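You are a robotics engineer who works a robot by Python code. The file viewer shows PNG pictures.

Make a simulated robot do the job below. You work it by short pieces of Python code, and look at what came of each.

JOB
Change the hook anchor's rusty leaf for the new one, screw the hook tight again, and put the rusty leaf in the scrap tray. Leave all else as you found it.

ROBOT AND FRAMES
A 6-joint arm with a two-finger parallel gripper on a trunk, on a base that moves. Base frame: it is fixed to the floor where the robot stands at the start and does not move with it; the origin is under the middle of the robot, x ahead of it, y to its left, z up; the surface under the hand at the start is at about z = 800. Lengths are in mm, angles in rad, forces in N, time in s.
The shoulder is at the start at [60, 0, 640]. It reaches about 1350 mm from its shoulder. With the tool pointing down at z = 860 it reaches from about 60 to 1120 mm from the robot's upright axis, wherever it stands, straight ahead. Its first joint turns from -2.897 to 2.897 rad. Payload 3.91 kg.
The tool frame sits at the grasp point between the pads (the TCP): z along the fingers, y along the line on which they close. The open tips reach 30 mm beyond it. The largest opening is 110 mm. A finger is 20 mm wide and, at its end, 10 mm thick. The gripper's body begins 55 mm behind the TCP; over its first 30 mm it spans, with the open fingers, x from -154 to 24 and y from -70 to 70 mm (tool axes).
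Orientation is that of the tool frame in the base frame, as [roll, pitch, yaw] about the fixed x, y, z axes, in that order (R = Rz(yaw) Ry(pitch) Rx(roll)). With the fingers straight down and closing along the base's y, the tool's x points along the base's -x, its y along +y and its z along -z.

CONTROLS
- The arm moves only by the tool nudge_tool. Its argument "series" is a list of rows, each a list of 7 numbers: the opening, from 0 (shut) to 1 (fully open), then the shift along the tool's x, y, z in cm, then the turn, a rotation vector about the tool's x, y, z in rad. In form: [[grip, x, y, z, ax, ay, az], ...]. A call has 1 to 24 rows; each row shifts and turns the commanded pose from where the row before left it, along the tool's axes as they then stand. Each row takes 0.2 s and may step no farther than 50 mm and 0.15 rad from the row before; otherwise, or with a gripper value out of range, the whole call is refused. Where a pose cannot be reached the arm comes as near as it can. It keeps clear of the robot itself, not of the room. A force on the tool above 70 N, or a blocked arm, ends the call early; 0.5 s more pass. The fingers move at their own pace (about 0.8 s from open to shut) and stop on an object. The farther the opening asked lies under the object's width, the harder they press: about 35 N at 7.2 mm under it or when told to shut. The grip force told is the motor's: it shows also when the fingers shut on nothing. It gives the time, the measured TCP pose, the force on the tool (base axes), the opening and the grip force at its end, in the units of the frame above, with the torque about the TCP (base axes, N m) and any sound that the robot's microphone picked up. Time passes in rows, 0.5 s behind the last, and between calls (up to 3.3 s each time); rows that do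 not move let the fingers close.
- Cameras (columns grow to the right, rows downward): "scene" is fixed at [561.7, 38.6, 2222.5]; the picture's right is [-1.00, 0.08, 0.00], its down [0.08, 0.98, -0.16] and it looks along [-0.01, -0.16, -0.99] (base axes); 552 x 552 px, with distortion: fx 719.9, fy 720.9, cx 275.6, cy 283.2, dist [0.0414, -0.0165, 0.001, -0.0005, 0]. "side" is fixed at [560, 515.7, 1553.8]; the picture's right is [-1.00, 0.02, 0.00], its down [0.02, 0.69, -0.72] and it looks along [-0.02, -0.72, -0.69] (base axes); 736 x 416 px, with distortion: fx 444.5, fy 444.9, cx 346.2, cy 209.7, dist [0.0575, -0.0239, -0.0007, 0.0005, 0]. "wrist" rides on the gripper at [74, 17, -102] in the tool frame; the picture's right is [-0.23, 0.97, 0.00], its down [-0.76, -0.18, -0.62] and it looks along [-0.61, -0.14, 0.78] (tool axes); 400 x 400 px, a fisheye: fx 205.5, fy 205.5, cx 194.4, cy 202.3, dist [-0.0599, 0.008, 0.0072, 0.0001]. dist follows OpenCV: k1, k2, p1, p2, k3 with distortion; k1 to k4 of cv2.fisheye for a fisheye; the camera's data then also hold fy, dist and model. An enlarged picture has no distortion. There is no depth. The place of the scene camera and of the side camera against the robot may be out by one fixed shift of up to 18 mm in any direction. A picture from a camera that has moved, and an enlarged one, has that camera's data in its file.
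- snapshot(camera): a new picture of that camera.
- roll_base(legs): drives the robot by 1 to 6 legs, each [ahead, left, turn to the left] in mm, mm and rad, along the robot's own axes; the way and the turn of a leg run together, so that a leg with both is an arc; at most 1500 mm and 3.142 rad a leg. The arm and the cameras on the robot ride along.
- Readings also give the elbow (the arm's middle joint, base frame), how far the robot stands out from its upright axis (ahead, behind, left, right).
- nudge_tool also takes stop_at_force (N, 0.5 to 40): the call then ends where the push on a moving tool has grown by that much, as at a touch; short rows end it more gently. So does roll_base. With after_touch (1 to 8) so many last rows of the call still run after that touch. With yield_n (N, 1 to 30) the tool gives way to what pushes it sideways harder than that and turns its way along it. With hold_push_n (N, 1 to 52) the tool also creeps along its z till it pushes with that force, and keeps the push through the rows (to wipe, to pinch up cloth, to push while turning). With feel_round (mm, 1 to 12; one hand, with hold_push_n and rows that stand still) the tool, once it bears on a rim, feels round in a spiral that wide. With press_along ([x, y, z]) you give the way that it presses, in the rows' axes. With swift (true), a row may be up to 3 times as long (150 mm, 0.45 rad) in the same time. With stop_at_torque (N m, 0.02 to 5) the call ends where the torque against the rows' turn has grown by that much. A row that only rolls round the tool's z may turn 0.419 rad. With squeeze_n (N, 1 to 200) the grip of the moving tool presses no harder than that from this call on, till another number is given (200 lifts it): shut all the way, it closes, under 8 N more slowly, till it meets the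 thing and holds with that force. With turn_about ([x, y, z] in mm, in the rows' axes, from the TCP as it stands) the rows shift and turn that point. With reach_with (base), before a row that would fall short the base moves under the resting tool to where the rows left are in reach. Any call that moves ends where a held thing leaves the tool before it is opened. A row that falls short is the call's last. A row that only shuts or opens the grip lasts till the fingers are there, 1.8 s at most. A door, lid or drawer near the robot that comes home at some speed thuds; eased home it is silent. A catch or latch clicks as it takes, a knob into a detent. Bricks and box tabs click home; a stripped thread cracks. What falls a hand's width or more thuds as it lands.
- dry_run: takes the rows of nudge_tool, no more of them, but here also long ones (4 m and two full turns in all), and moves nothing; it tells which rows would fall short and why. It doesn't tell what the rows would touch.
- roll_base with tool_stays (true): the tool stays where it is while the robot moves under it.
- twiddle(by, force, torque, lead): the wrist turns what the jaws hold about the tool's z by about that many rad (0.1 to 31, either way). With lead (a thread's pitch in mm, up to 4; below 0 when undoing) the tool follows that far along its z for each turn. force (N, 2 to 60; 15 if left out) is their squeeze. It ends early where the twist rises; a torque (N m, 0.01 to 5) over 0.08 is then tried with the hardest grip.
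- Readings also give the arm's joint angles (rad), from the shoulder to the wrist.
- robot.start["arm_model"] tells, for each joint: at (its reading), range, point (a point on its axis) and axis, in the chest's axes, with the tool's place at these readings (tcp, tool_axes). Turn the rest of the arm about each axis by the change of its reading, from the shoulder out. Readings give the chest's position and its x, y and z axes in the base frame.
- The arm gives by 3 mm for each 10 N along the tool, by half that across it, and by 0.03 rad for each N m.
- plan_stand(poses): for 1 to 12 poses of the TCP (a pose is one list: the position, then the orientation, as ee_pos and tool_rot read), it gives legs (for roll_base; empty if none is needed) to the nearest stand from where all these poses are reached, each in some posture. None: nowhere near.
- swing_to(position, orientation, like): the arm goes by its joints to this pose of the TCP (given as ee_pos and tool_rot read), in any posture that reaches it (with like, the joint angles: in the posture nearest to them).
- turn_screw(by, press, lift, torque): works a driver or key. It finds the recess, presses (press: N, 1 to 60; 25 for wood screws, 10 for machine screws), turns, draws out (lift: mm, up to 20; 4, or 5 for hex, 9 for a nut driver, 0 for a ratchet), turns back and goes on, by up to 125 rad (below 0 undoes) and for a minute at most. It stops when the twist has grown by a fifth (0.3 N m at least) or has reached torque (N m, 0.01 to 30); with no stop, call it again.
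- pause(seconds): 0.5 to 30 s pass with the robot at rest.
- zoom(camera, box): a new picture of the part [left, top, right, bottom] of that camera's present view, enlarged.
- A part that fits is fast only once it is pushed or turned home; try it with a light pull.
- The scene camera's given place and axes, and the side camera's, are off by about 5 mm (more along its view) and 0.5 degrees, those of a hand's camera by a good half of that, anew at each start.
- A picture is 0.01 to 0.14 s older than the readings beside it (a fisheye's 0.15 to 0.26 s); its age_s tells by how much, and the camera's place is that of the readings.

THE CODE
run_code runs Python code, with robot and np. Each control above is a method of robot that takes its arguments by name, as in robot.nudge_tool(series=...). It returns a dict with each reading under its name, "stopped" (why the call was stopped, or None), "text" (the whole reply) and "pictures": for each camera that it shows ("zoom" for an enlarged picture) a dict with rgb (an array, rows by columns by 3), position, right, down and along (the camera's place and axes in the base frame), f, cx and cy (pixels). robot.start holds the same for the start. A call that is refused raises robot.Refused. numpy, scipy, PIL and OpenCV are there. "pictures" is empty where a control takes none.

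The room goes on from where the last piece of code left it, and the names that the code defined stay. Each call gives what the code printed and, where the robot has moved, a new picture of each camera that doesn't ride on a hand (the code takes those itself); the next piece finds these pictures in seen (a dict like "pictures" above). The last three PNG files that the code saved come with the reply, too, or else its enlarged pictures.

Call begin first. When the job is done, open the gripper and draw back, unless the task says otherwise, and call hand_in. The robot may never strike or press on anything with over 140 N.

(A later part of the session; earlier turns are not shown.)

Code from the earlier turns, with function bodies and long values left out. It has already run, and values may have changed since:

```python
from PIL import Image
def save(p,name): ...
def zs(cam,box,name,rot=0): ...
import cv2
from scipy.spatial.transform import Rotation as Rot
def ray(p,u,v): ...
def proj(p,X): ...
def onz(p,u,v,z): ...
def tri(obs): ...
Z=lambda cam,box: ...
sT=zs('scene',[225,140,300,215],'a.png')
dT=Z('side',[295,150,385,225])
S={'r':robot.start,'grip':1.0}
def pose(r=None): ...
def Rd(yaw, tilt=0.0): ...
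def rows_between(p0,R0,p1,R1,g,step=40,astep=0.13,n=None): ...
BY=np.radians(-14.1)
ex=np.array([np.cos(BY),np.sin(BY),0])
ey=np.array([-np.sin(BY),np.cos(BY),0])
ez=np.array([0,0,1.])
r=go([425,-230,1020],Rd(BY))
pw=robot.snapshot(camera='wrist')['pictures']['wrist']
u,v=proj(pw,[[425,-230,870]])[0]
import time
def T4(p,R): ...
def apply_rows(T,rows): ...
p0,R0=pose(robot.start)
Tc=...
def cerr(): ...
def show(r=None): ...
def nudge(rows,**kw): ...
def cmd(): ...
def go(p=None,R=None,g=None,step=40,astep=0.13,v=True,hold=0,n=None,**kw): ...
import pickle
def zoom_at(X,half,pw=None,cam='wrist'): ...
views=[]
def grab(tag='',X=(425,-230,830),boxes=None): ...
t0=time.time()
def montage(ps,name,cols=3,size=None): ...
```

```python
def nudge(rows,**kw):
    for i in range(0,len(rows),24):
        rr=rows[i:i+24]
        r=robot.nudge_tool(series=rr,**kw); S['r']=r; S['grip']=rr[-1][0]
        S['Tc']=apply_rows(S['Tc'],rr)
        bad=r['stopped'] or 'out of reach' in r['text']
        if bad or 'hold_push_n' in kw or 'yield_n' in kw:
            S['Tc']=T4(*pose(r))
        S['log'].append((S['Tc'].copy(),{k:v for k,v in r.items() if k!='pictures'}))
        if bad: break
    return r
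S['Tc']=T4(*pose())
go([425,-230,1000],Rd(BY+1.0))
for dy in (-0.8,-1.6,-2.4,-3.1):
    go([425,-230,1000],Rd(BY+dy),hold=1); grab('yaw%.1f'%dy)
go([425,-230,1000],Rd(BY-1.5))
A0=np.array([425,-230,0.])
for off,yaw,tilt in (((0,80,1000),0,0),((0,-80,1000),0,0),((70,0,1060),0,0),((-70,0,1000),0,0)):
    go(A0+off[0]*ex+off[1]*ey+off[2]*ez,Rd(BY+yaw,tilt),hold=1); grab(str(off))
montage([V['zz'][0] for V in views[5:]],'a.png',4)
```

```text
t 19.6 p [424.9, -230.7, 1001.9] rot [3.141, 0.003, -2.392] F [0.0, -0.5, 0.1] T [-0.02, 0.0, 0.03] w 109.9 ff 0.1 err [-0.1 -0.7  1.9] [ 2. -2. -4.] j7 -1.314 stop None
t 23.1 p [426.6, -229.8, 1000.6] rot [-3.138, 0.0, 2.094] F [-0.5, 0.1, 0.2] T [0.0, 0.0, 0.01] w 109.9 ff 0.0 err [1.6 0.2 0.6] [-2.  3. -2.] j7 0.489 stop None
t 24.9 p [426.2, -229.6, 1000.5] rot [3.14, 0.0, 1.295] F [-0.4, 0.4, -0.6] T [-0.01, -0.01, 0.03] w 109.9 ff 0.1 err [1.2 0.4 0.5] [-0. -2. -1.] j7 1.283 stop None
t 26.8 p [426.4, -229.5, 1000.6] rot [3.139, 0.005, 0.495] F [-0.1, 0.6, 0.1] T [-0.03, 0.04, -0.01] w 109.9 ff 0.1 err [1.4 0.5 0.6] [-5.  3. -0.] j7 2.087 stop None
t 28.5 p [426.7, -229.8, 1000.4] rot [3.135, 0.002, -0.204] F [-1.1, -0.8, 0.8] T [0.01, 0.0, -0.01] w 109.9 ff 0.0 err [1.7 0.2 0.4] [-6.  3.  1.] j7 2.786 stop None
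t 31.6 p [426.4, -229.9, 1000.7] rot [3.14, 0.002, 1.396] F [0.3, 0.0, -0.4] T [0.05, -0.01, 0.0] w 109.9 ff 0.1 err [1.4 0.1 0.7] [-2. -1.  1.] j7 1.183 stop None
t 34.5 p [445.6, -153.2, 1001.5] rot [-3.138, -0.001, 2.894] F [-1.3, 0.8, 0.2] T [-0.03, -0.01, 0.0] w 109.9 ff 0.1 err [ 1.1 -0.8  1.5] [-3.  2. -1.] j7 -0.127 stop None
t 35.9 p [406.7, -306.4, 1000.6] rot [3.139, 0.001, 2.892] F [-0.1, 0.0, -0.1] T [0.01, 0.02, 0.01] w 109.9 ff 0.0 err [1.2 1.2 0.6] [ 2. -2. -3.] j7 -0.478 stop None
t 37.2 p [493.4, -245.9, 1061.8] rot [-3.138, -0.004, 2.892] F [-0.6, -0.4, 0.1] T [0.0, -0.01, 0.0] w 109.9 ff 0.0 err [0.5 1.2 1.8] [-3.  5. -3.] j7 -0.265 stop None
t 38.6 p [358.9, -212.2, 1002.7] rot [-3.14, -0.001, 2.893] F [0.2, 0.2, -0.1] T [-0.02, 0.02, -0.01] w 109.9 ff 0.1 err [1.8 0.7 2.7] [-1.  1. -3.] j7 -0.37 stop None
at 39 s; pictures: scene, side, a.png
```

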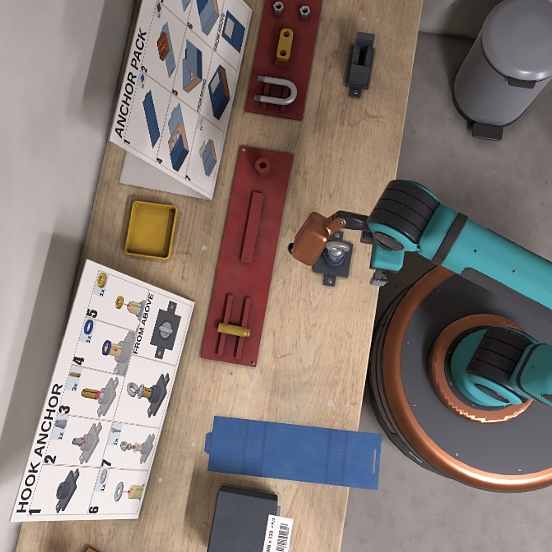

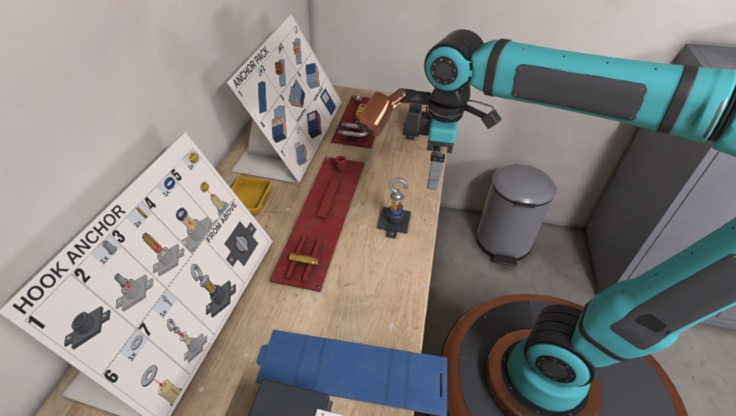

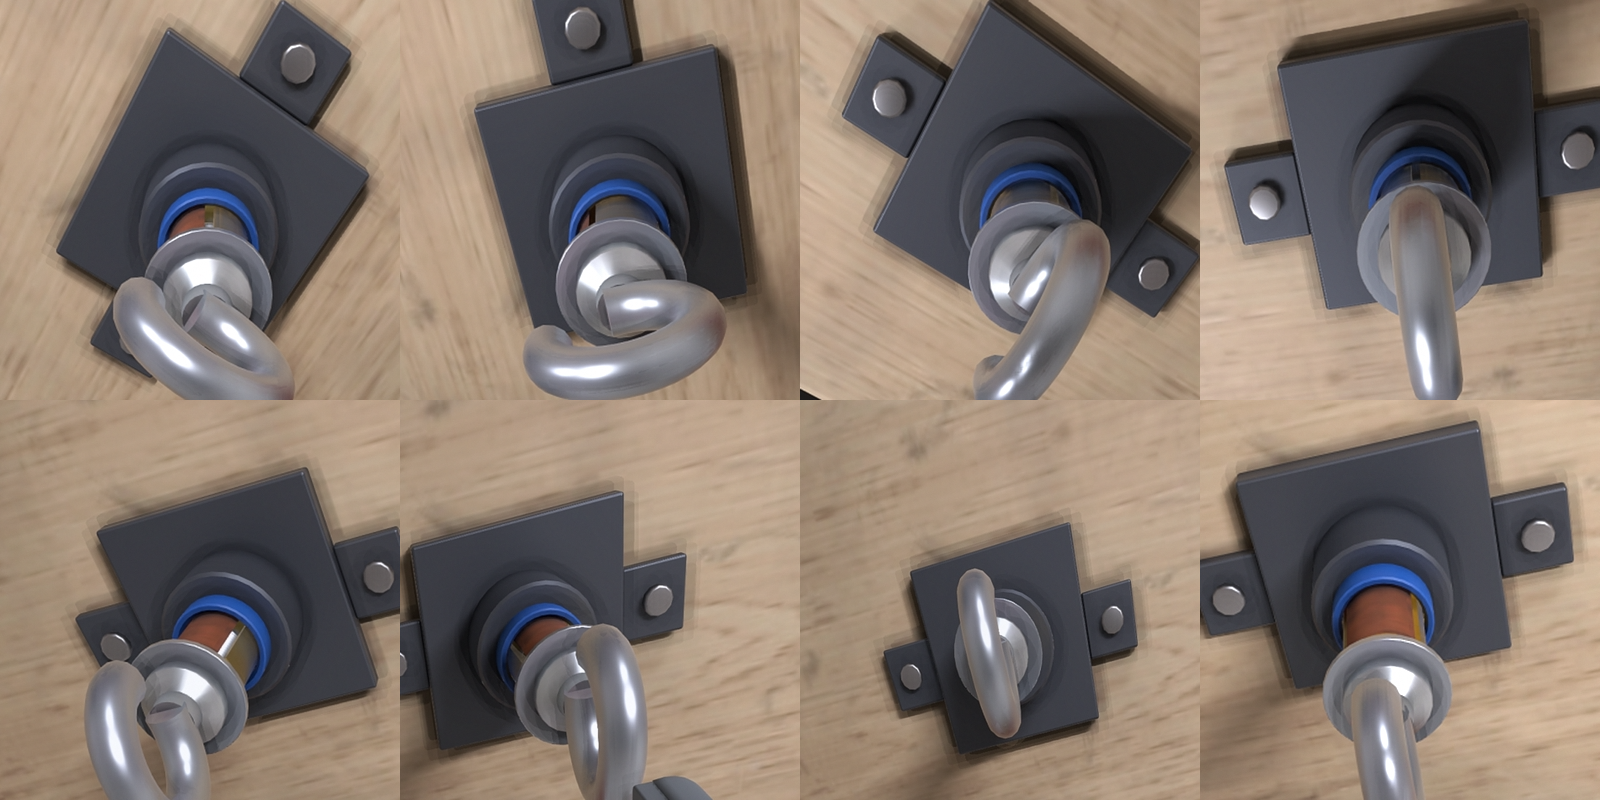

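```python
def dry(p,R):
    p0,R0=cmd(); rows=rows_between(p0,R0,np.array(p,float),R,S['grip'],step=100,astep=0.3)
    r=robot.dry_run(series=rows); print(r['text']); return r
dry(A0-70*ex+910*ez,Rd(BY,0.7))
go(A0-70*ex+1000*ez,Rd(BY,0.7))
go(A0-70*ex+910*ez,Rd(BY,0.7),hold=1); V=grab('tilt',X=(425,-230,850))
pw=V['pw']; save(pw,'a.png')
q=[zoom_at([425,-230,z],33,pw) for z in (835,870,905)]
V['zz']+=q
montage(q,'b.png',3,size=600)
```

```text
every row is in reach
t 40.7 p [358.4, -212.5, 1002.9] rot [-3.14, 0.697, 2.895] F [0.4, 0.0, 1.2] T [0.0, 0.02, -0.03] w 109.9 ff 0.0 err [1.3 0.4 2.9] [-0.  3. -2.] j7 -0.731 stop None
t 41.9 p [357.4, -212.7, 911.8] rot [-3.14, 0.697, 2.894] F [0.0, 0.5, 0.6] T [0.02, -0.01, -0.01] w 109.9 ff 0.0 err [0.3 0.2 1.8] [-0.  3. -3.] j7 -0.838 stop None
at 42 s; pictures: scene, side, a.png, b.png
```

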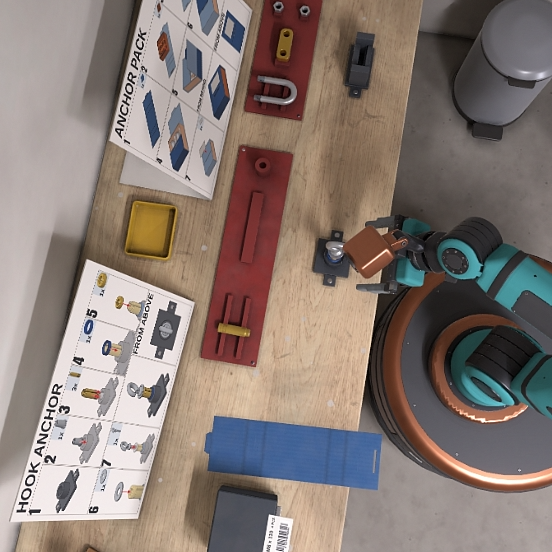

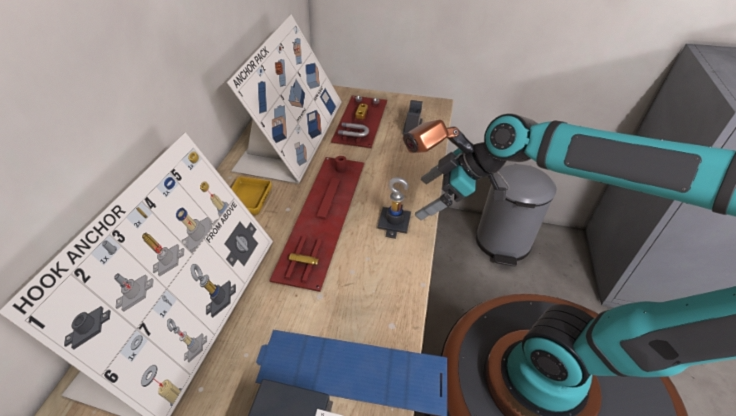

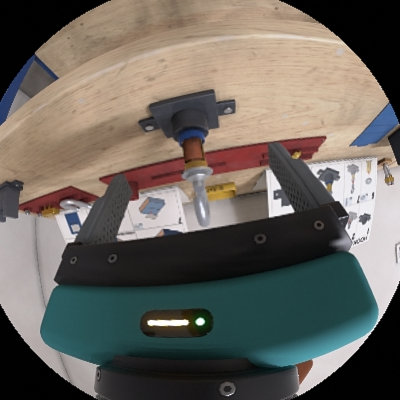

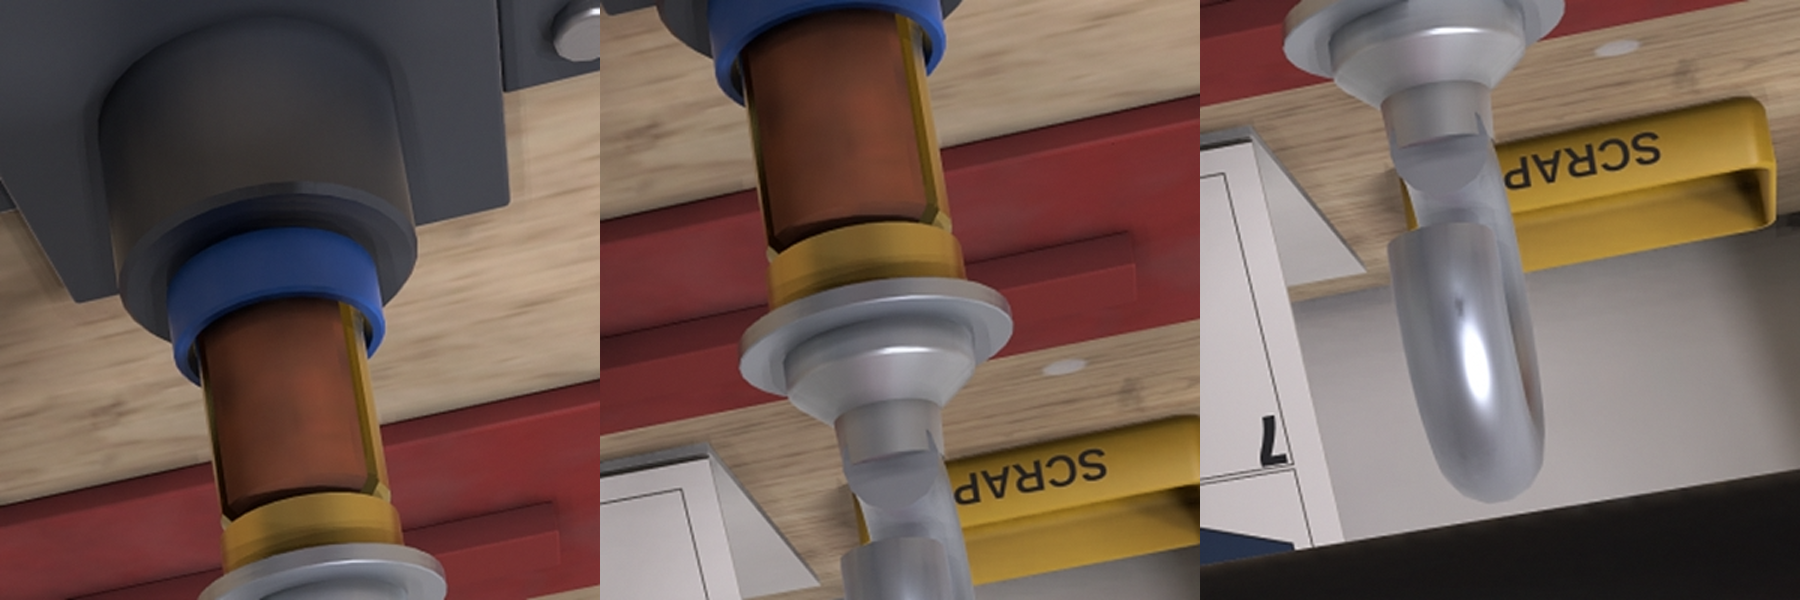

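```python
sc=robot.start['pictures']['scene']; sd=robot.start['pictures']['side']
def B(X): X=np.array(X,float)-A0; return np.array([X@ex,X@ey,X[2]])
def W(a,b,z): return A0+a*ex+b*ey+z*ez
for n,a,b in (('hook card low far',(195,302),(272,241)),('hook card top far',(87,260),(187,132)),('hook card top near',(10,521),(0,311)),('pack low near',(212,199),(299,182)),('pack top near',(110,140),(226,81)),('tube',(262.6,165),(340.5,157.5))):
    X,e=tri([(sc,*a),(sd,*b)]); print(n,X,B(X),e)
print('tube',B(tri([(sT,276,184),(dT,372,49)])[0]))
print('tray',[B(onz(sc,u,v,825)) for u,v in ((132,200),(178,206),(170,260),(124,254))])
print('table edge',[B(onz(sc,u,v,803)) for u,v in ((409,100),(385,250),(362,400))])
print('bar',[B(onz(sc,u,v,818)) for u,v in ((253.3,192),(263.9,193.8),(251.5,263),(240.8,261.5))])
print('leaf',B([664.72,-100.32,823.23]),B([605.11,-85.51,824.04]))
go(A0-70*ex+1020*ez,Rd(BY,0.7))
go(A0-70*ex+1020*ez,Rd(BY,0))
```

```text
hook card low far [ 707.19 -162.8   813.24] [257.32 133.93 813.24] [2.89, 2.89]
hook card top far [ 846.44 -209.51 1072.5 ] [ 403.75  122.54 1072.5 ] [1.3, 1.3]
hook card top near [ 978.79  184.93 1075.28] [ 436.02  537.34 1075.28] [0.33, 0.33]
pack low near [ 658.6  -370.04  810.38] [260.68 -78.91 810.38] [2.11, 2.11]
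pack top near [ 802.84 -408.92 1072.51] [ 410.04  -81.48 1072.51] [2.03, 2.03]
tube [ 550.6  -419.68  849.81] [ 168.03 -153.36  849.81] [1.54, 1.54]
tube [ 168.27 -155.4   843.88]
tray [array([413.92, -47.65, 825.  ]), array([321.14, -50.46, 825.  ]), array([316.68,  59.99, 825.  ]), array([408.35,  62.82, 825.  ])]
table edge [array([-107.05, -355.88,  803.  ]), array([-102.14,  -33.68,  803.  ]), array([-98.79, 267.87, 803.  ])]
bar [array([ 178.06, -105.36,  818.  ]), array([ 156.36, -105.13,  818.  ]), array([157.39,  38.64, 818.  ]), array([178.85,  39.09, 818.  ])]
leaf [200.91 184.17 823.23] [139.48 184.01 824.04]
t 43.0 p [356.2, -212.6, 1022.4] rot [-3.14, 0.695, 2.894] F [0.7, -0.4, 0.0] T [0.01, 0.0, -0.02] w 109.9 ff 0.0 err [-0.9  0.3  2.4] [ 0.  5. -3.] j7 -0.712 stop None
t 44.8 p [358.5, -214.5, 1020.7] rot [-3.135, 0.001, 2.897] F [0.0, -0.3, 0.3] T [-0.03, -0.01, 0.0] w 109.9 ff 0.0 err [ 1.4 -1.6  0.7] [-7.  1.  1.] j7 -0.374 stop None
at 45 s; pictures: scene, side
```

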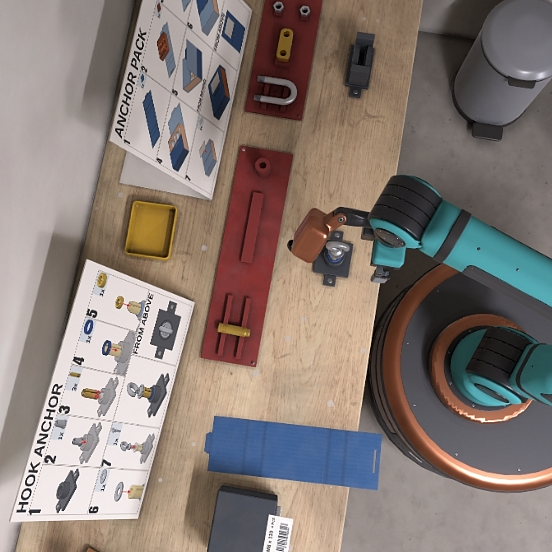

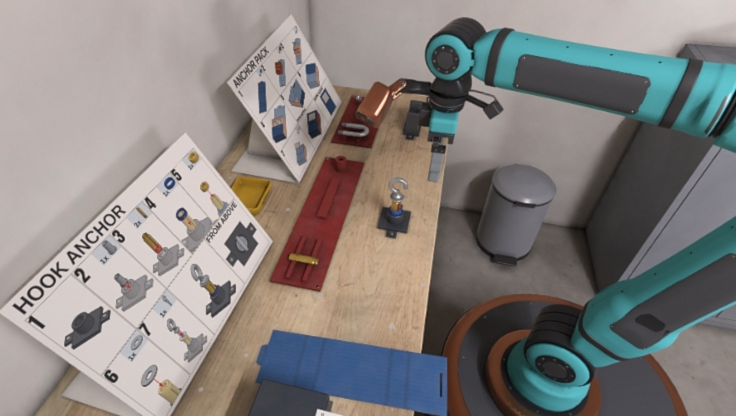

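```python
go(W(130,-150,1020),Rd(BY))
n0=len(views)
for a,b,z,yaw,X in ((150,-155,950,0,(168,-155,845)),(150,-155,950,-1.57,(168,-155,845)),(150,-40,950,0,(168,-33,818)),(150,80,950,0,(168,20,818)),(150,184,940,0,(170,184,824)),(160,184,940,1.57,(170,184,824)),(160,184,940,-1.57,(170,184,824))):
    go(W(a,b,z),Rd(BY+yaw),hold=1); grab(str((a,b,z,yaw)),X=W(*X))
go(W(130,100,1020),Rd(BY))
montage([V['zz'][0] for V in views[n0:]],'a.png',4)
pickle.dump(views,open('views.pkl','wb'))
```

```text
t 47.5 p [516.4, -407.7, 1022.2] rot [-3.139, 0.0, 2.896] F [-0.6, 0.5, -0.3] T [-0.03, 0.0, -0.04] w 109.9 ff 0.1 err [ 1.9 -0.5  2.2] [-3.  1.  0.] j7 -0.482 stop None
t 48.5 p [533.0, -417.4, 951.3] rot [-3.141, -0.002, 2.896] F [-0.7, -1.2, -0.9] T [0.02, 0.01, -0.01] w 109.9 ff 0.0 err [ 0.3 -0.5  1.3] [-0.  2.  0.] j7 -0.475 stop None
t 51.7 p [532.7, -416.3, 952.6] rot [3.14, 0.0, 1.322] F [0.0, 0.0, 1.4] T [-0.01, -0.04, 0.0] w 109.9 ff 0.1 err [-0.   0.6  2.6] [-0. -2. -4.] j7 1.096 stop None
t 54.8 p [562.2, -306.8, 952.2] rot [-3.141, -0.006, 2.895] F [-0.1, -0.2, 0.3] T [0.0, -0.02, 0.01] w 109.9 ff 0.1 err [ 1.5 -1.5  2.2] [ 1.  6. -0.] j7 -0.302 stop None
t 56.4 p [590.0, -188.7, 951.4] rot [3.14, -0.006, 2.893] F [0.1, 0.5, 0.1] T [0.01, -0.02, -0.01] w 109.9 ff 0.1 err [0.  0.3 1.4] [ 3.  5. -3.] j7 -0.094 stop None
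t 57.6 p [616.4, -87.5, 940.7] rot [-3.14, -0.006, 2.893] F [0.4, -0.1, 0.9] T [-0.03, -0.01, 0.0] w 109.9 ff 0.0 err [1.1 0.6 0.7] [-0.  6. -2.] j7 0.093 stop None
t 60.7 p [626.3, -89.7, 941.6] rot [-3.138, -0.003, -1.816] F [1.1, -0.4, -0.7] T [0.01, 0.01, -0.02] w 109.9 ff 0.1 err [1.3 0.8 1.6] [-4. -3.  2.] j7 -1.484 stop None
t 66.8 p [626.2, -89.7, 941.7] rot [-3.138, 0.004, 1.32] F [-0.5, 0.8, 0.2] T [0.03, 0.01, 0.0] w 109.9 ff 0.1 err [1.2 0.8 1.7] [-3.  4. -6.] j7 1.662 stop None
t 70.0 p [576.1, -166.5, 1021.1] rot [-3.139, -0.004, 2.889] F [-0.2, 0.5, 0.1] T [0.01, -0.03, -0.01] w 109.9 ff 0.0 err [ 0.7 -1.8  1.1] [-2.  5. -6.] j7 -0.056 stop None
at 70 s; pictures: scene, side, a.png
```

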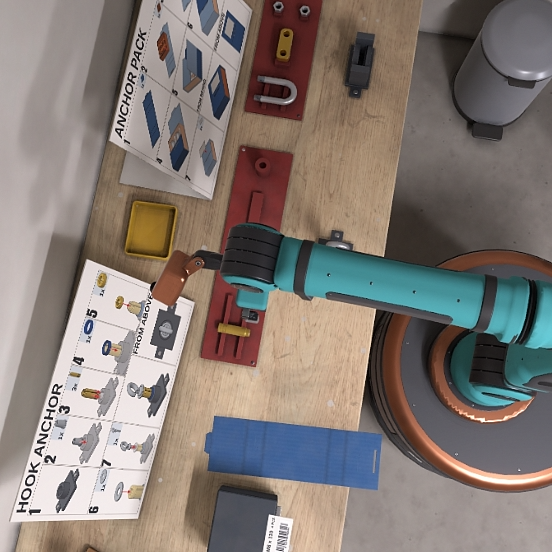

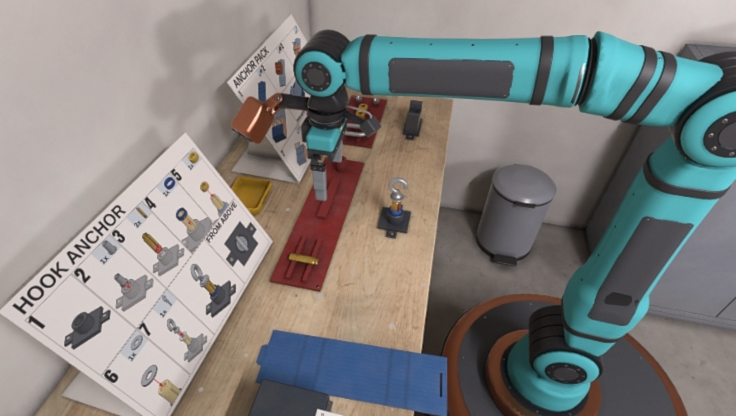

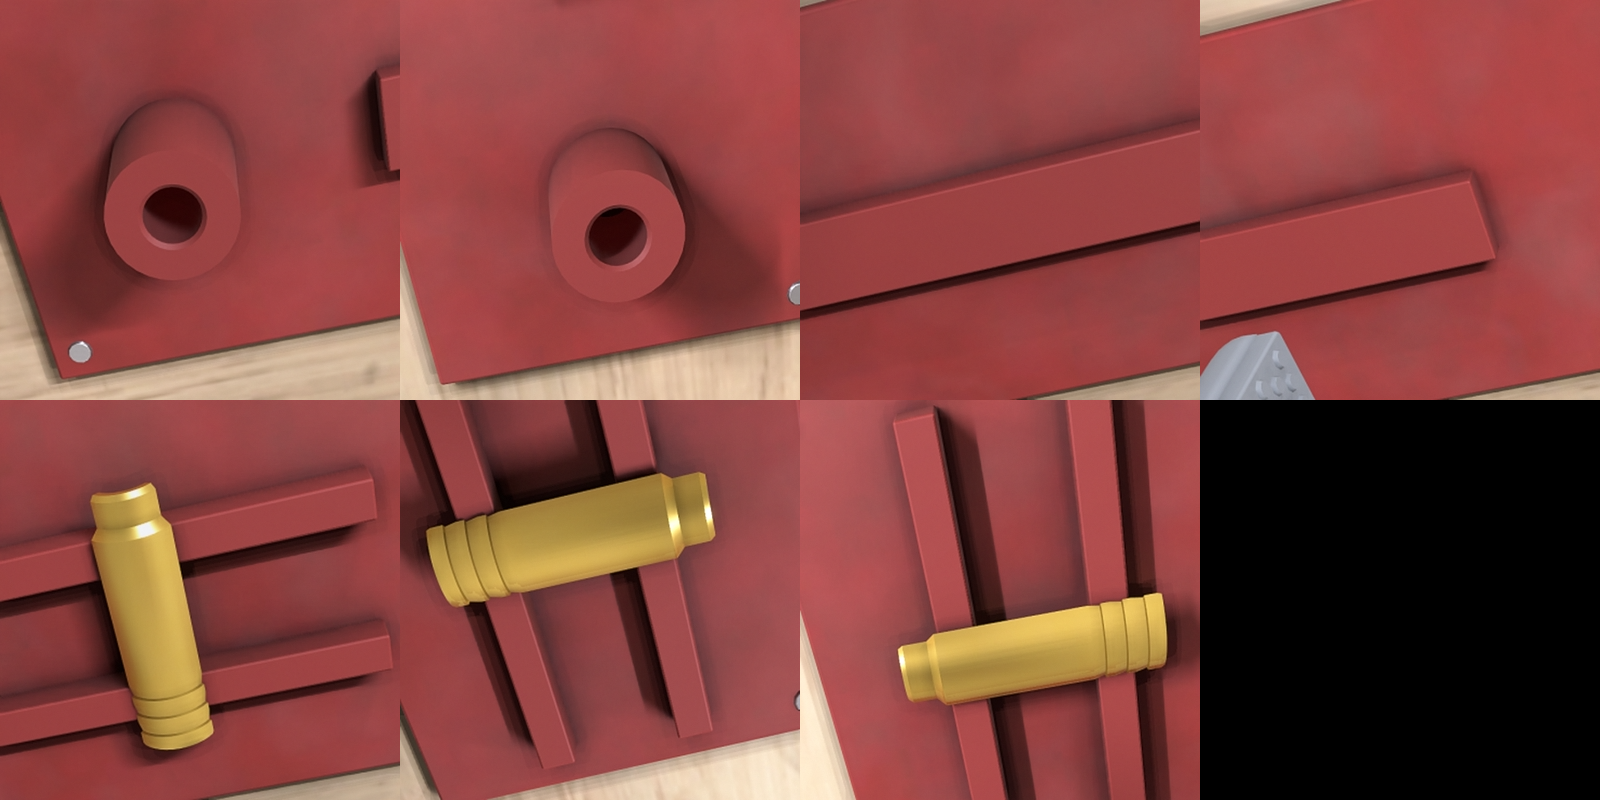

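```python
from scipy.optimize import least_squares
from scipy import ndimage as ndi, sparse
def Tcam(p):
    R=np.stack([p['right'],p['down'],p['along']],1); U,_,Vt=np.linalg.svd(R); return T4(p['position'],U@Vt)
HE=[np.linalg.inv(V['Tm'])@Tcam(V['pw']) for V in views]
print(np.mean([h[:3,3] for h in HE],0),np.std([h[:3,3] for h in HE],0))
HE0=T4(np.mean([h[:3,3] for h in HE],0),Rot.from_matrix([h[:3,:3] for h in HE]).mean().as_matrix())
RES=0.4; AMIN,AMAX,BMIN,BMAX=-100,260,-300,330
ga=np.arange(AMIN,AMAX,RES); gb=np.arange(BMIN,BMAX,RES)
GA,GB=np.meshgrid(ga,gb,indexing='ij')
def woodmask(rgb):
    r,g,b=[rgb[...,i].astype(float)+1 for i in range(3)]
    m=(g/r>0.70)&(g/r<0.97)&(b/r>0.48)&(b/r<0.88)&(r>95)
    m=ndi.binary_closing(np.pad(m,4,mode='edge'),iterations=2)[4:-4,4:-4]
    return ndi.binary_erosion(m,iterations=5,border_value=1)
def ortho(V,T,z):
    X=A0+GA[...,None]*ex+GB[...,None]*ey+z*ez
    C=((X-T[:3,3])@T[:3,:3]).astype(np.float32)
    zc=np.maximum(C[...,2],1e-3); xn=C[...,0]/zc; yn=C[...,1]/zc
    acc=np.zeros(GA.shape,np.float32); wt=np.zeros(GA.shape,np.float32)
    for p in V['zz']:
        if 'hp' not in p:
            g=np.log(p['rgb'].astype(np.float32)[...,1:].mean(2)+5); p['hp']=g; p['m']=woodmask(p['rgb']).astype(np.float32)
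        u=(p['cx']+p['f']*xn).astype(np.float32); v=(p['cy']+p['f']*yn).astype(np.float32)
        m=cv2.remap(p['m'],u,v,cv2.INTER_LINEAR)>0.99
        m&=C[...,2]>20
        g=cv2.remap(p['hp'],u,v,cv2.INTER_LINEAR,borderMode=cv2.BORDER_REPLICATE); mf=m.astype(np.float32)
        lo=cv2.GaussianBlur(g*mf,(0,0),8)/(cv2.GaussianBlur(mf,(0,0),8)+1e-4)
        acc+=np.clip(g-lo,-0.15,0.15)*mf; wt+=mf
    d=np.linalg.norm(C,axis=2); cosi=(T[2,3]-z)/d
    m=(wt>0)&(cosi>0.42)&~((GA>108)&(GA<228)&(GB>-200)&(GB<255))
    im=cv2.GaussianBlur(acc/np.maximum(wt,1),(0,0),1.0)*m
    return im.astype(np.float32),m
def match(ref,mref,im,m,i,j,h=32,s=20,thr=0.6):
    if i-h-s<0 or j-h-s<0 or i+h+s>ref.shape[0] or j+h+s>ref.shape[1]: return None
    if not mref[i-h:i+h,j-h:j+h].all() or m[i-h:i+h,j-h:j+h].mean()<0.97: return None
    c=cv2.matchTemplate(im[i-h-s:i+h+s,j-h-s:j+h+s],ref[i-h:i+h,j-h:j+h],cv2.TM_CCOEFF_NORMED)
    a,b=np.unravel_index(c.argmax(),c.shape)
    if c[a,b]<thr or a in(0,2*s) or b in(0,2*s): return None
    g=np.array([c[a+1,b]-c[a-1,b],c[a,b+1]-c[a,b-1]])/2
    H=np.array([[c[a+1,b]-2*c[a,b]+c[a-1,b],0],[0,c[a,b+1]-2*c[a,b]+c[a,b-1]]]); H[0,1]=H[1,0]=(c[a+1,b+1]+c[a-1,b-1]-c[a+1,b-1]-c[a-1,b+1])/4
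    if np.linalg.det(H)<=1e-9: return None
    d=-np.linalg.solve(H,g)
    if np.abs(d).max()>1.2: return None
    return (a-s+d[0])*RES,(b-s+d[1])*RES,c[a,b]
def dT(x): return T4(x[:3],Rot.from_rotvec(np.array(x[3:6])/1000).as_matrix())
for V in views: V['T']=V['Tm']@HE0
ZT=802.
def collect(s):
    O=[ortho(V,V['T'],ZT) for V in views]; obs=[]
    for i in range(60,len(ga)-60,50):
        for j in range(60,len(gb)-60,50):
            ok=[k for k in range(len(views)) if O[k][1][i-32:i+32,j-32:j+32].all()]
            if len(ok)<2: continue
            X=W(ga[i],gb[j],ZT)
            ok.sort(key=lambda k:np.linalg.norm(views[k]['T'][:3,3]-X)); k0=ok[0]
            cam=lambda k,X:(X-views[k]['T'][:3,3])@views[k]['T'][:3,:3]
            for k in ok[1:]:
                q=match(*O[k0],*O[k],i,j,s=s)
                if q: obs.append((k0,k,*cam(k0,X),*cam(k,W(ga[i]+q[0],gb[j]+q[1],ZT))))
    return np.array(obs),O
def BA(obs):
    global ZT,HE1
    n=len(views); k0=obs[:,0].astype(int); k1=obs[:,1].astype(int)
    def hit(Ts,k,c,z):
        d=np.einsum('nij,nj->ni',Ts[k,:3,:3],c); o=Ts[k,:3,3]; return (o+d*((z-o[:,2])/d[:,2])[:,None])[:,:2]
    def un(x):
        H=HE0@dT(x[:6]); return H,x[6],np.array([V['Tm']@dT(x[7+6*k:13+6*k])@H for k,V in enumerate(views)])
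    def f(x):
        H,z,Ts=un(x); e=(hit(Ts,k0,obs[:,2:5],z)-hit(Ts,k1,obs[:,5:8],z))/0.15
        e=e/np.sqrt(np.sqrt(1+(e**2).sum(1)/4))[:,None]**1.5
        return np.r_[e.ravel(),x[:3]/3,x[3:6]/5,(x[7:].reshape(-1,6)/np.array([.7,.7,.7,1.5,1.5,1.5])).ravel()]
    x=np.zeros(7+6*n); x[6]=ZT
    x=least_squares(f,x,max_nfev=30).x
    HE1,ZT,Ts=un(x)
    for V,T in zip(views,Ts): V['T']=T
    e=np.linalg.norm(hit(Ts,k0,obs[:,2:5],ZT)-hit(Ts,k1,obs[:,5:8],ZT),axis=1)
    print('n',len(obs),'median',np.median(e),'90%',np.percentile(e,90),'HE',x[:6],HE1[:3,3],'ZT',ZT)
    return x
t0=time.time()
for s in (25,10):
    obs,O=collect(s); x=BA(obs); print(time.time()-t0)
print(x[7:].reshape(-1,6)); print(np.bincount(obs[:,:2].astype(int).ravel()))
```

```text
[  73.2    17.33 -101.59] [1.02 0.67 0.7 ]
n 1346 median 0.10009306941770774 90% 0.2632565307653548 HE [-0.02  2.42 -0.01  1.55 -4.24  0.73] [  71.36   16.88 -103.1 ] ZT 798.1005214372609
33.44086241722107
n 1623 median 0.049367502004981995 90% 0.1093613477471193 HE [-0.12  2.16  0.07  1.33 -3.88  0.19] [  71.53   16.82 -102.88] ZT 797.9202576272303
60.92073321342468
[[ -0.21  -0.2   -1.37  -2.26  -0.97  -2.02]
 [  1.13   0.74  -0.15  -1.59  -0.2   27.96]
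 [  0.27   0.96  -0.03   1.13  -1.57  25.07]
 [ -0.24  -0.4   -0.49   2.06  -3.94  36.85]
 [  1.01  -0.79  -0.72   0.47  -0.11   2.97]
 [  1.09  -0.58  -0.27   0.97  -1.76  -6.28]
 [  0.44  -0.57  -0.57  -0.03   1.28 -30.31]
 [ -0.12  -0.52  -0.32  -0.99   2.29 -32.68]
 [ -0.48   0.2   -0.1    2.24   3.47 -25.2 ]
 [  0.88  -1.14   0.41   0.48  -0.73  27.89]
 [  0.18   5.1   -0.39  -5.71  -0.29  -0.62]
 [ -0.02  -1.29   1.13   1.62  -0.27  -2.36]
 [ -1.92  -0.56  -0.27  -1.01  -4.01  -0.54]
 [ -0.49  -0.55  -1.86  -3.26  -0.73  -2.68]
 [ -0.32  -0.45  -0.83   0.08   1.78  -0.54]
 [ -0.39   1.42   1.57   0.19   3.25 -20.2 ]
 [  0.07  -0.14   1.3    3.06  -0.48  14.98]
 [ -0.72   0.39   0.82   1.4   -0.91  -2.74]
 [ -0.58  -1.69   0.03   1.69  -0.58  -2.94]
 [  0.25  -0.12   0.91   0.03   2.06  25.1 ]
 [  0.11   0.22   1.08  -0.37   2.66 -31.47]]
[118 140 213 151 107 118 174 139 126 255 160 154  84 419 187  77 226 131  97  88  82]
at 70 s; pictures: none, as the robot has not moved
```

```python
def settle(s=0.6):
    r=robot.pause(seconds=s); S['r']=r; return r
old=views; views=[]
go(W(0,0,1020),Rd(BY),v=False)
for dy in (0,1.3,2.5,0.6,-0.8,-2.0,-3.1):
    go(W(0,0,1000),Rd(BY+dy),v=False); settle(); grab('yaw%.1f'%dy)
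go(W(0,0,1000),Rd(BY-1.5),v=False)
for a,b,z,yaw,tilt,X in ((0,90,1000,0,0,(0,0,830)),(0,-90,1000,0,0,(0,0,830)),(-70,0,1000,0,0.7,(0,0,830)),(-70,0,910,0,0.7,(0,0,850)),(-70,0,1000,0,0.35,(0,0,850)),(60,0,1030,0,0,(0,0,830)),(150,-155,980,0,0,(168,-155,845)),(150,-40,950,0,0,(168,-33,818)),(150,184,940,0,0,(170,184,824)),(130,100,1020,0,0,(168,100,818))):
    go(W(a,b,z),Rd(BY+yaw,tilt),v=False); settle(); grab(str((a,b,z,yaw)),X=W(*X))
show()
```

```text
t 118.1 p [576.3, -165.7, 1021.5] rot [-3.139, -0.001, 2.893] F [1.2, -0.2, -0.5] T [0.01, -0.03, 0.01] w 109.9 ff 0.0 err [ 0.9 -1.   1.5] [-2.  2. -2.] j7 -0.059 stop None
    ['mean force: [0.29, -0.42, 0.09]']
at 118 s; pictures: scene, side, 413_zoom.png, 414_zoom.png, 415_zoom.png
```

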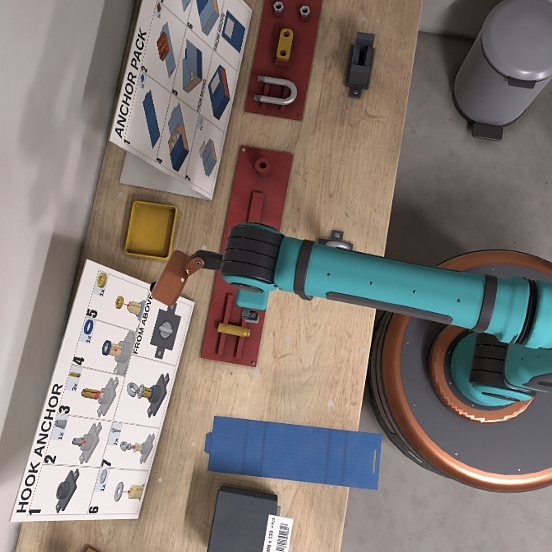

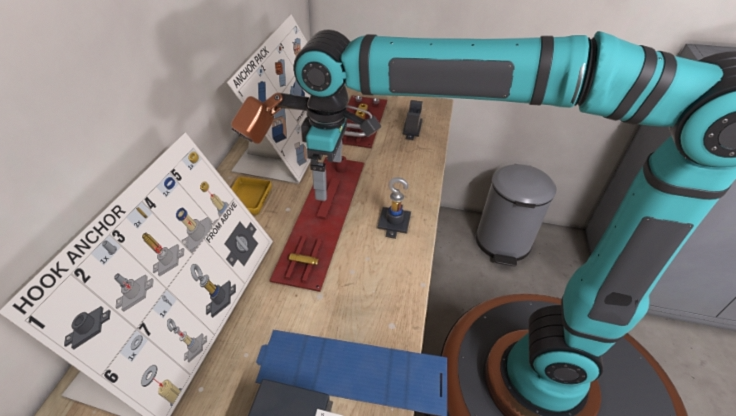

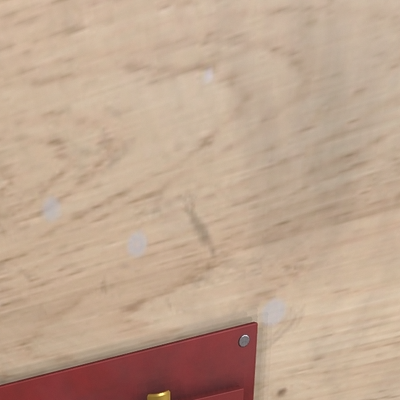

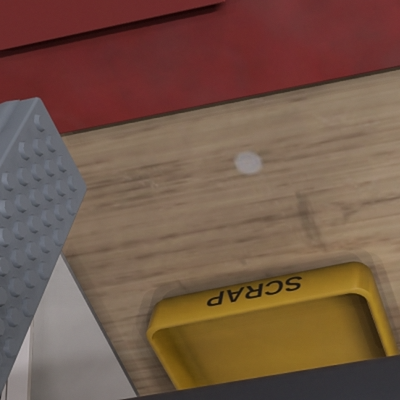

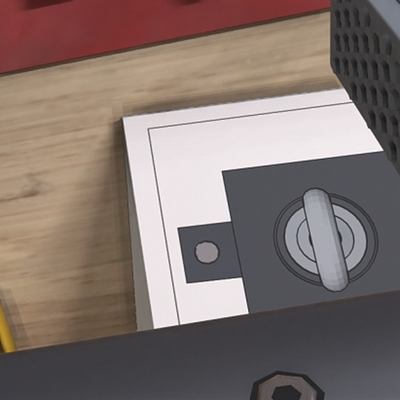

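```python
new=views
for V in new: V['T']=V['Tm']@HE1; V['sig']=np.array([.7,.7,.7,1.5,1.5,1.5])
for V in old: V['sig']=np.array([10,10,10,50,50,50.])
views=new+[old[k] for k in (13,14,15,17,18,19,20)]
def BA(obs):
    global ZT,HE1
    n=len(views); k0=obs[:,0].astype(int); k1=obs[:,1].astype(int); sig=np.array([V['sig'] for V in views])
    def hit(Ts,k,c,z):
        d=np.einsum('nij,nj->ni',Ts[k,:3,:3],c); o=Ts[k,:3,3]; return (o+d*((z-o[:,2])/d[:,2])[:,None])[:,:2]
    def un(x):
        H=HE0@dT(x[:6]); return H,x[6],np.array([V['Tm']@dT(x[7+6*k:13+6*k])@H for k,V in enumerate(views)])
    def f(x):
        H,z,Ts=un(x); e=(hit(Ts,k0,obs[:,2:5],z)-hit(Ts,k1,obs[:,5:8],z))/0.1
        e=e/np.sqrt(np.sqrt(1+(e**2).sum(1)/4))[:,None]**1.5
        return np.r_[e.ravel(),x[:3]/3,x[3:6]/5,(x[7:].reshape(-1,6)/sig).ravel()]
    x=np.zeros(7+6*n); x[6]=ZT
    for k,V in enumerate(views):
        D=np.linalg.inv(V['Tm'])@V['T']@np.linalg.inv(HE0); x[7+6*k:13+6*k]=np.r_[D[:3,3],Rot.from_matrix(D[:3,:3]).as_rotvec()*1000]
    res=least_squares(f,x,max_nfev=30); x=res.x
    HE1,ZT,Ts=un(x)
    for V,T in zip(views,Ts): V['T']=T
    e=np.linalg.norm(hit(Ts,k0,obs[:,2:5],ZT)-hit(Ts,k1,obs[:,5:8],ZT),axis=1)
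    print('n',len(obs),'median',np.median(e),'90%',np.percentile(e,90),'HE',x[:6],HE1[:3,3],'ZT',ZT,'sd',np.sqrt(np.diag(np.linalg.inv(res.jac.T@res.jac)))[:7])
    return x
for s in (16,8):
    obs,O=collect(s); x=BA(obs)
for k,V in enumerate(new):
    Tt=V['T']@np.linalg.inv(HE1)
    print(V['tag'].ljust(20),x[7+6*k:13+6*k].round(1),'vs cmd',B(Tt[:3,3])-B(V['Tc'][:3,3]),(Rot.from_matrix(Tt[:3,:3]@V['Tc'][:3,:3].T).as_rotvec()*1000).round(1))
```

```text
n 1742 median 0.04362555822283547 90% 0.10297352389282599 HE [-0.71  2.57 -0.9   0.71 -4.08  1.04] [  71.95   16.31 -103.89] ZT 800.325277019481 sd [0.24 0.58 0.73 0.4  0.86 0.87 0.73]
n 1745 median 0.03999127624189216 90% 0.10135567713476108 HE [-0.71  2.58 -0.89  0.74 -4.1   1.11] [  71.93   16.31 -103.89] ZT 800.3163603132953 sd [0.24 0.58 0.73 0.39 0.86 0.87 0.73]
yaw0.0               [-0.3 -0.8  0.2  0.4  0.4 -0.3] vs cmd [0.09 0.7  2.45] [-1.9  5.  -8.2]
yaw1.3               [-0.6  0.2 -0.6  1.5  2.5 -0.3] vs cmd [0.06 1.24 1.72] [-6.3  6.  -4. ]
yaw2.5               [ 0.  -0.1 -0.7  1.3  0.4 -0.6] vs cmd [0.06 0.47 1.6 ] [0.4 2.  0.3]
yaw0.6               [-0.4  0.5 -0.6 -0.3  1.4  0.6] vs cmd [0.36 1.06 1.63] [-3.7  3.3 -5.9]
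yaw-0.8              [-0.2  0.5 -0.7 -0.6 -1.6  3. ] vs cmd [0.81 0.92 1.96] [ 3.2  5.3 -0.5]
yaw-2.0              [ 0.2  0.3 -0.6 -0.4  0.5 -1.3] vs cmd [0.41 0.4  1.54] [ 1.9 -0.  -3.2]
yaw-3.1              [-0.   0.1 -0.6  0.5  0.2 -1. ] vs cmd [0.47 0.47 1.31] [-5.9 -3.1 -1.6]
(0, 90, 1000, 0)     [-0.1 -0.1  1.8  2.6 -1.7 -1. ] vs cmd [1.07 0.97 1.56] [-4.5  3.5 -4.5]
(0, -90, 1000, 0)    [ 0.7 -0.6  1.3 -0.6 -0.7 -0.7] vs cmd [1.16 1.92 1.33] [-2.1  4.  -5.8]
(-70, 0, 1000, 0)    [ 0.2  0.4  0.2 -0.7  0.2 -0.4] vs cmd [0.26 2.07 1.53] [-3.1  1.  -5.7]
(-70, 0, 910, 0)     [ 0.2  0.4 -0.2 -0.9  0.5 -0.3] vs cmd [0.52 1.28 3.43] [-2.7  1.2 -5.7]
(-70, 0, 1000, 0)    [-0.6 -0.3 -0.3 -2.1 -0.2 -0.6] vs cmd [1.11 0.67 2.77] [-2.   2.3 -3.8]
(60, 0, 1030, 0)     [ 0.2 -0.3 -0.   0.7 -1.   1. ] vs cmd [-0.25  0.42  2.34] [-1.   1.3 -3.5]
(150, -155, 980, 0)  [ 0.4  0.4 -0.4  0.6 -0.7  0.8] vs cmd [-1.62  0.19  2.8 ] [-0.8  1.6 -3.3]
(150, -40, 950, 0)   [ 0.4 -0.4  1.1  0.4 -0.2  0.7] vs cmd [0.25 0.9  2.15] [-0.6  2.  -3.2]
(150, 184, 940, 0)   [ 0.2 -1.2 -0.6 -1.2 -0.5 -0.1] vs cmd [ 2.4 -0.8  0.5] [-1.7  3.  -3.4]
(130, 100, 1020, 0)  [-0.4  1.   0.7 -1.   0.7  0.8] vs cmd [1.52 0.2  0.82] [-1.2  2.  -3.3]
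at 118 s; pictures: none, as the robot has not moved
```

```python
O=[ortho(V,V['T'],ZT) for V in views]
X=A0+GA[...,None]*ex+GB[...,None]*ey+ZT*ez
acc=np.zeros(GA.shape); wt=np.zeros(GA.shape)
for V,(im,m) in zip(views,O):
    d=np.linalg.norm(X-V['T'][:3,3],axis=2); w=m*((V['T'][2,3]-ZT)/d)**2*(300/d)**4*np.minimum(ndi.distance_transform_edt(m)/15,1)
    acc+=im*w; wt+=w
MAP=(acc/np.maximum(wt,1e-6)).astype(np.float32); MM=wt>1e-3
del X
HEi=np.linalg.inv(HE1)
def locate(V,T0=None,v=True):
    T=T4(*pose())@HE1 if T0 is None else T0; Tp=T.copy()
    for s in (14,5):
        im,m=ortho(V,T,ZT); P=[];C=[]
        for i in range(50,len(ga)-50,30):
            for j in range(50,len(gb)-50,30):
                if not m[i,j]: continue
                q=match(MAP,MM,im,m,i,j,h=28,s=s,thr=0.65)
                if q: P.append(W(ga[i],gb[j],ZT)); C.append((W(ga[i]+q[0],gb[j]+q[1],ZT)-T[:3,3])@T[:3,:3])
        if len(P)<6: print('locate: too few',len(P)); V['T']=T; V['Tt']=T@HEi; return V['Tt']
        P=np.array(P);C=np.array(C)
        def e_(x):
            TT=Tp@HEi@dT(x)@HE1; d=C@TT[:3,:3].T; return (TT[:3,3]+d*((ZT-TT[2,3])/d[:,2])[:,None]-P)[:,:2]
        def f(x):
            e=e_(x)/0.1; e=e/np.sqrt(np.sqrt(1+(e**2).sum(1)/4))[:,None]**1.7
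            return np.r_[e.ravel(),x[:3]/1.5,x[3:]/3]
        res=least_squares(f,np.zeros(6)); T=Tp@HEi@dT(res.x)@HE1
    V['T']=T; Tt=V['Tt']=T@HEi
    if v: print('locate n',len(P),'med %.2f'%np.median(np.linalg.norm(e_(res.x),axis=1)),'TCP(bench)',B(Tt[:3,3]),'-cmd',B(Tt[:3,3])-B(V['Tc'][:3,3]),'rot-cmd',(Rot.from_matrix(Tt[:3,:3]@V['Tc'][:3,:3].T).as_rotvec()*1000).round(1))
    return Tt
def cal(p,T):
    q=dict(p); q['position']=T[:3,3]; q['right']=T[:3,0]; q['down']=T[:3,1]; q['along']=T[:3,2]; return q
def circ(a,b,z,r,n=90,t0=0,t1=2*np.pi):
    t=np.linspace(t0,t1,n); return A0+(a+r*np.cos(t))[:,None]*ex+(b+r*np.sin(t))[:,None]*ey+z*ez
COL=[(0,255,0),(255,0,255),(0,255,255),(255,255,0),(255,80,80),(255,255,255)]
def over(p,curves,k=2,dots=False):
    im=cv2.resize(np.asarray(p['rgb']).astype(np.uint8),None,fx=k,fy=k,interpolation=cv2.INTER_CUBIC)
    for i,c in enumerate(curves):
        uv=(proj(p,c)+0.5)*k-0.5
        if dots:
            for q in uv: cv2.circle(im,tuple(int(x) for x in np.round(q*16)),14,COL[i%6],-1,cv2.LINE_AA,4)
        else: cv2.polylines(im,[np.round(uv*16).astype(np.int32)],False,COL[i%6],1,cv2.LINE_AA,4)
    return im
def fingers(Tt,w,z0=0):
    out=[]
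    for s in (-1,1):
        P=np.array([[10,s*w/2,z0],[10,s*w/2,30],[-10,s*w/2,30],[-10,s*w/2,z0]],float); out.append(P@Tt[:3,:3].T+Tt[:3,3])
    return out
t0=time.time(); locate(new[-1]); print(time.time()-t0)
ims=[]
Tt=np.eye(4)
for w in (110,20):
    go(g=w/110,hold=4); settle(); pw=robot.snapshot(camera='wrist')['pictures']['wrist']; wm=S['r']['gripper_width']
    for s in ((-1,1) if w>50 else (0,)):
        q=cal(zoom_at([0,s*w/2,22],33,cal(pw,HE1)),HE1); ims.append(over(q,fingers(Tt,wm)))
montage(ims,'a.png',3,size=640)
Image.fromarray(np.clip(MAP*1200+128,0,255).astype(np.uint8)[::2,::2]).save('b.png')
```

```text
locate n 215 med 0.02 TCP(bench) [ 131.52  100.18 1020.8 ] -cmd [1.52 0.18 0.8 ] rot-cmd [-1.1  2.  -3.3]
1.9328768253326416
t 119.2 p [576.3, -165.7, 1021.5] rot [-3.139, -0.001, 2.893] F [0.4, -0.7, -0.5] T [0.01, -0.03, 0.01] w 109.9 ff 0.0 err [ 0.9 -1.   1.5] [-2.  2. -2.] j7 -0.059 stop None
    ['mean force: [0.01, 0.2, 0.0]']
t 121.6 p [576.4, -165.9, 1021.6] rot [-3.139, -0.003, 2.893] F [0.5, 0.1, 1.4] T [0.01, -0.02, 0.04] w 19.7 ff 0.1 err [ 1.  -1.2  1.6] [-2.  4. -2.] j7 -0.059 stop None
    ['mean force: [-0.06, -0.01, 0.01]']
at 122 s; pictures: scene, side, a.png, b.png
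```

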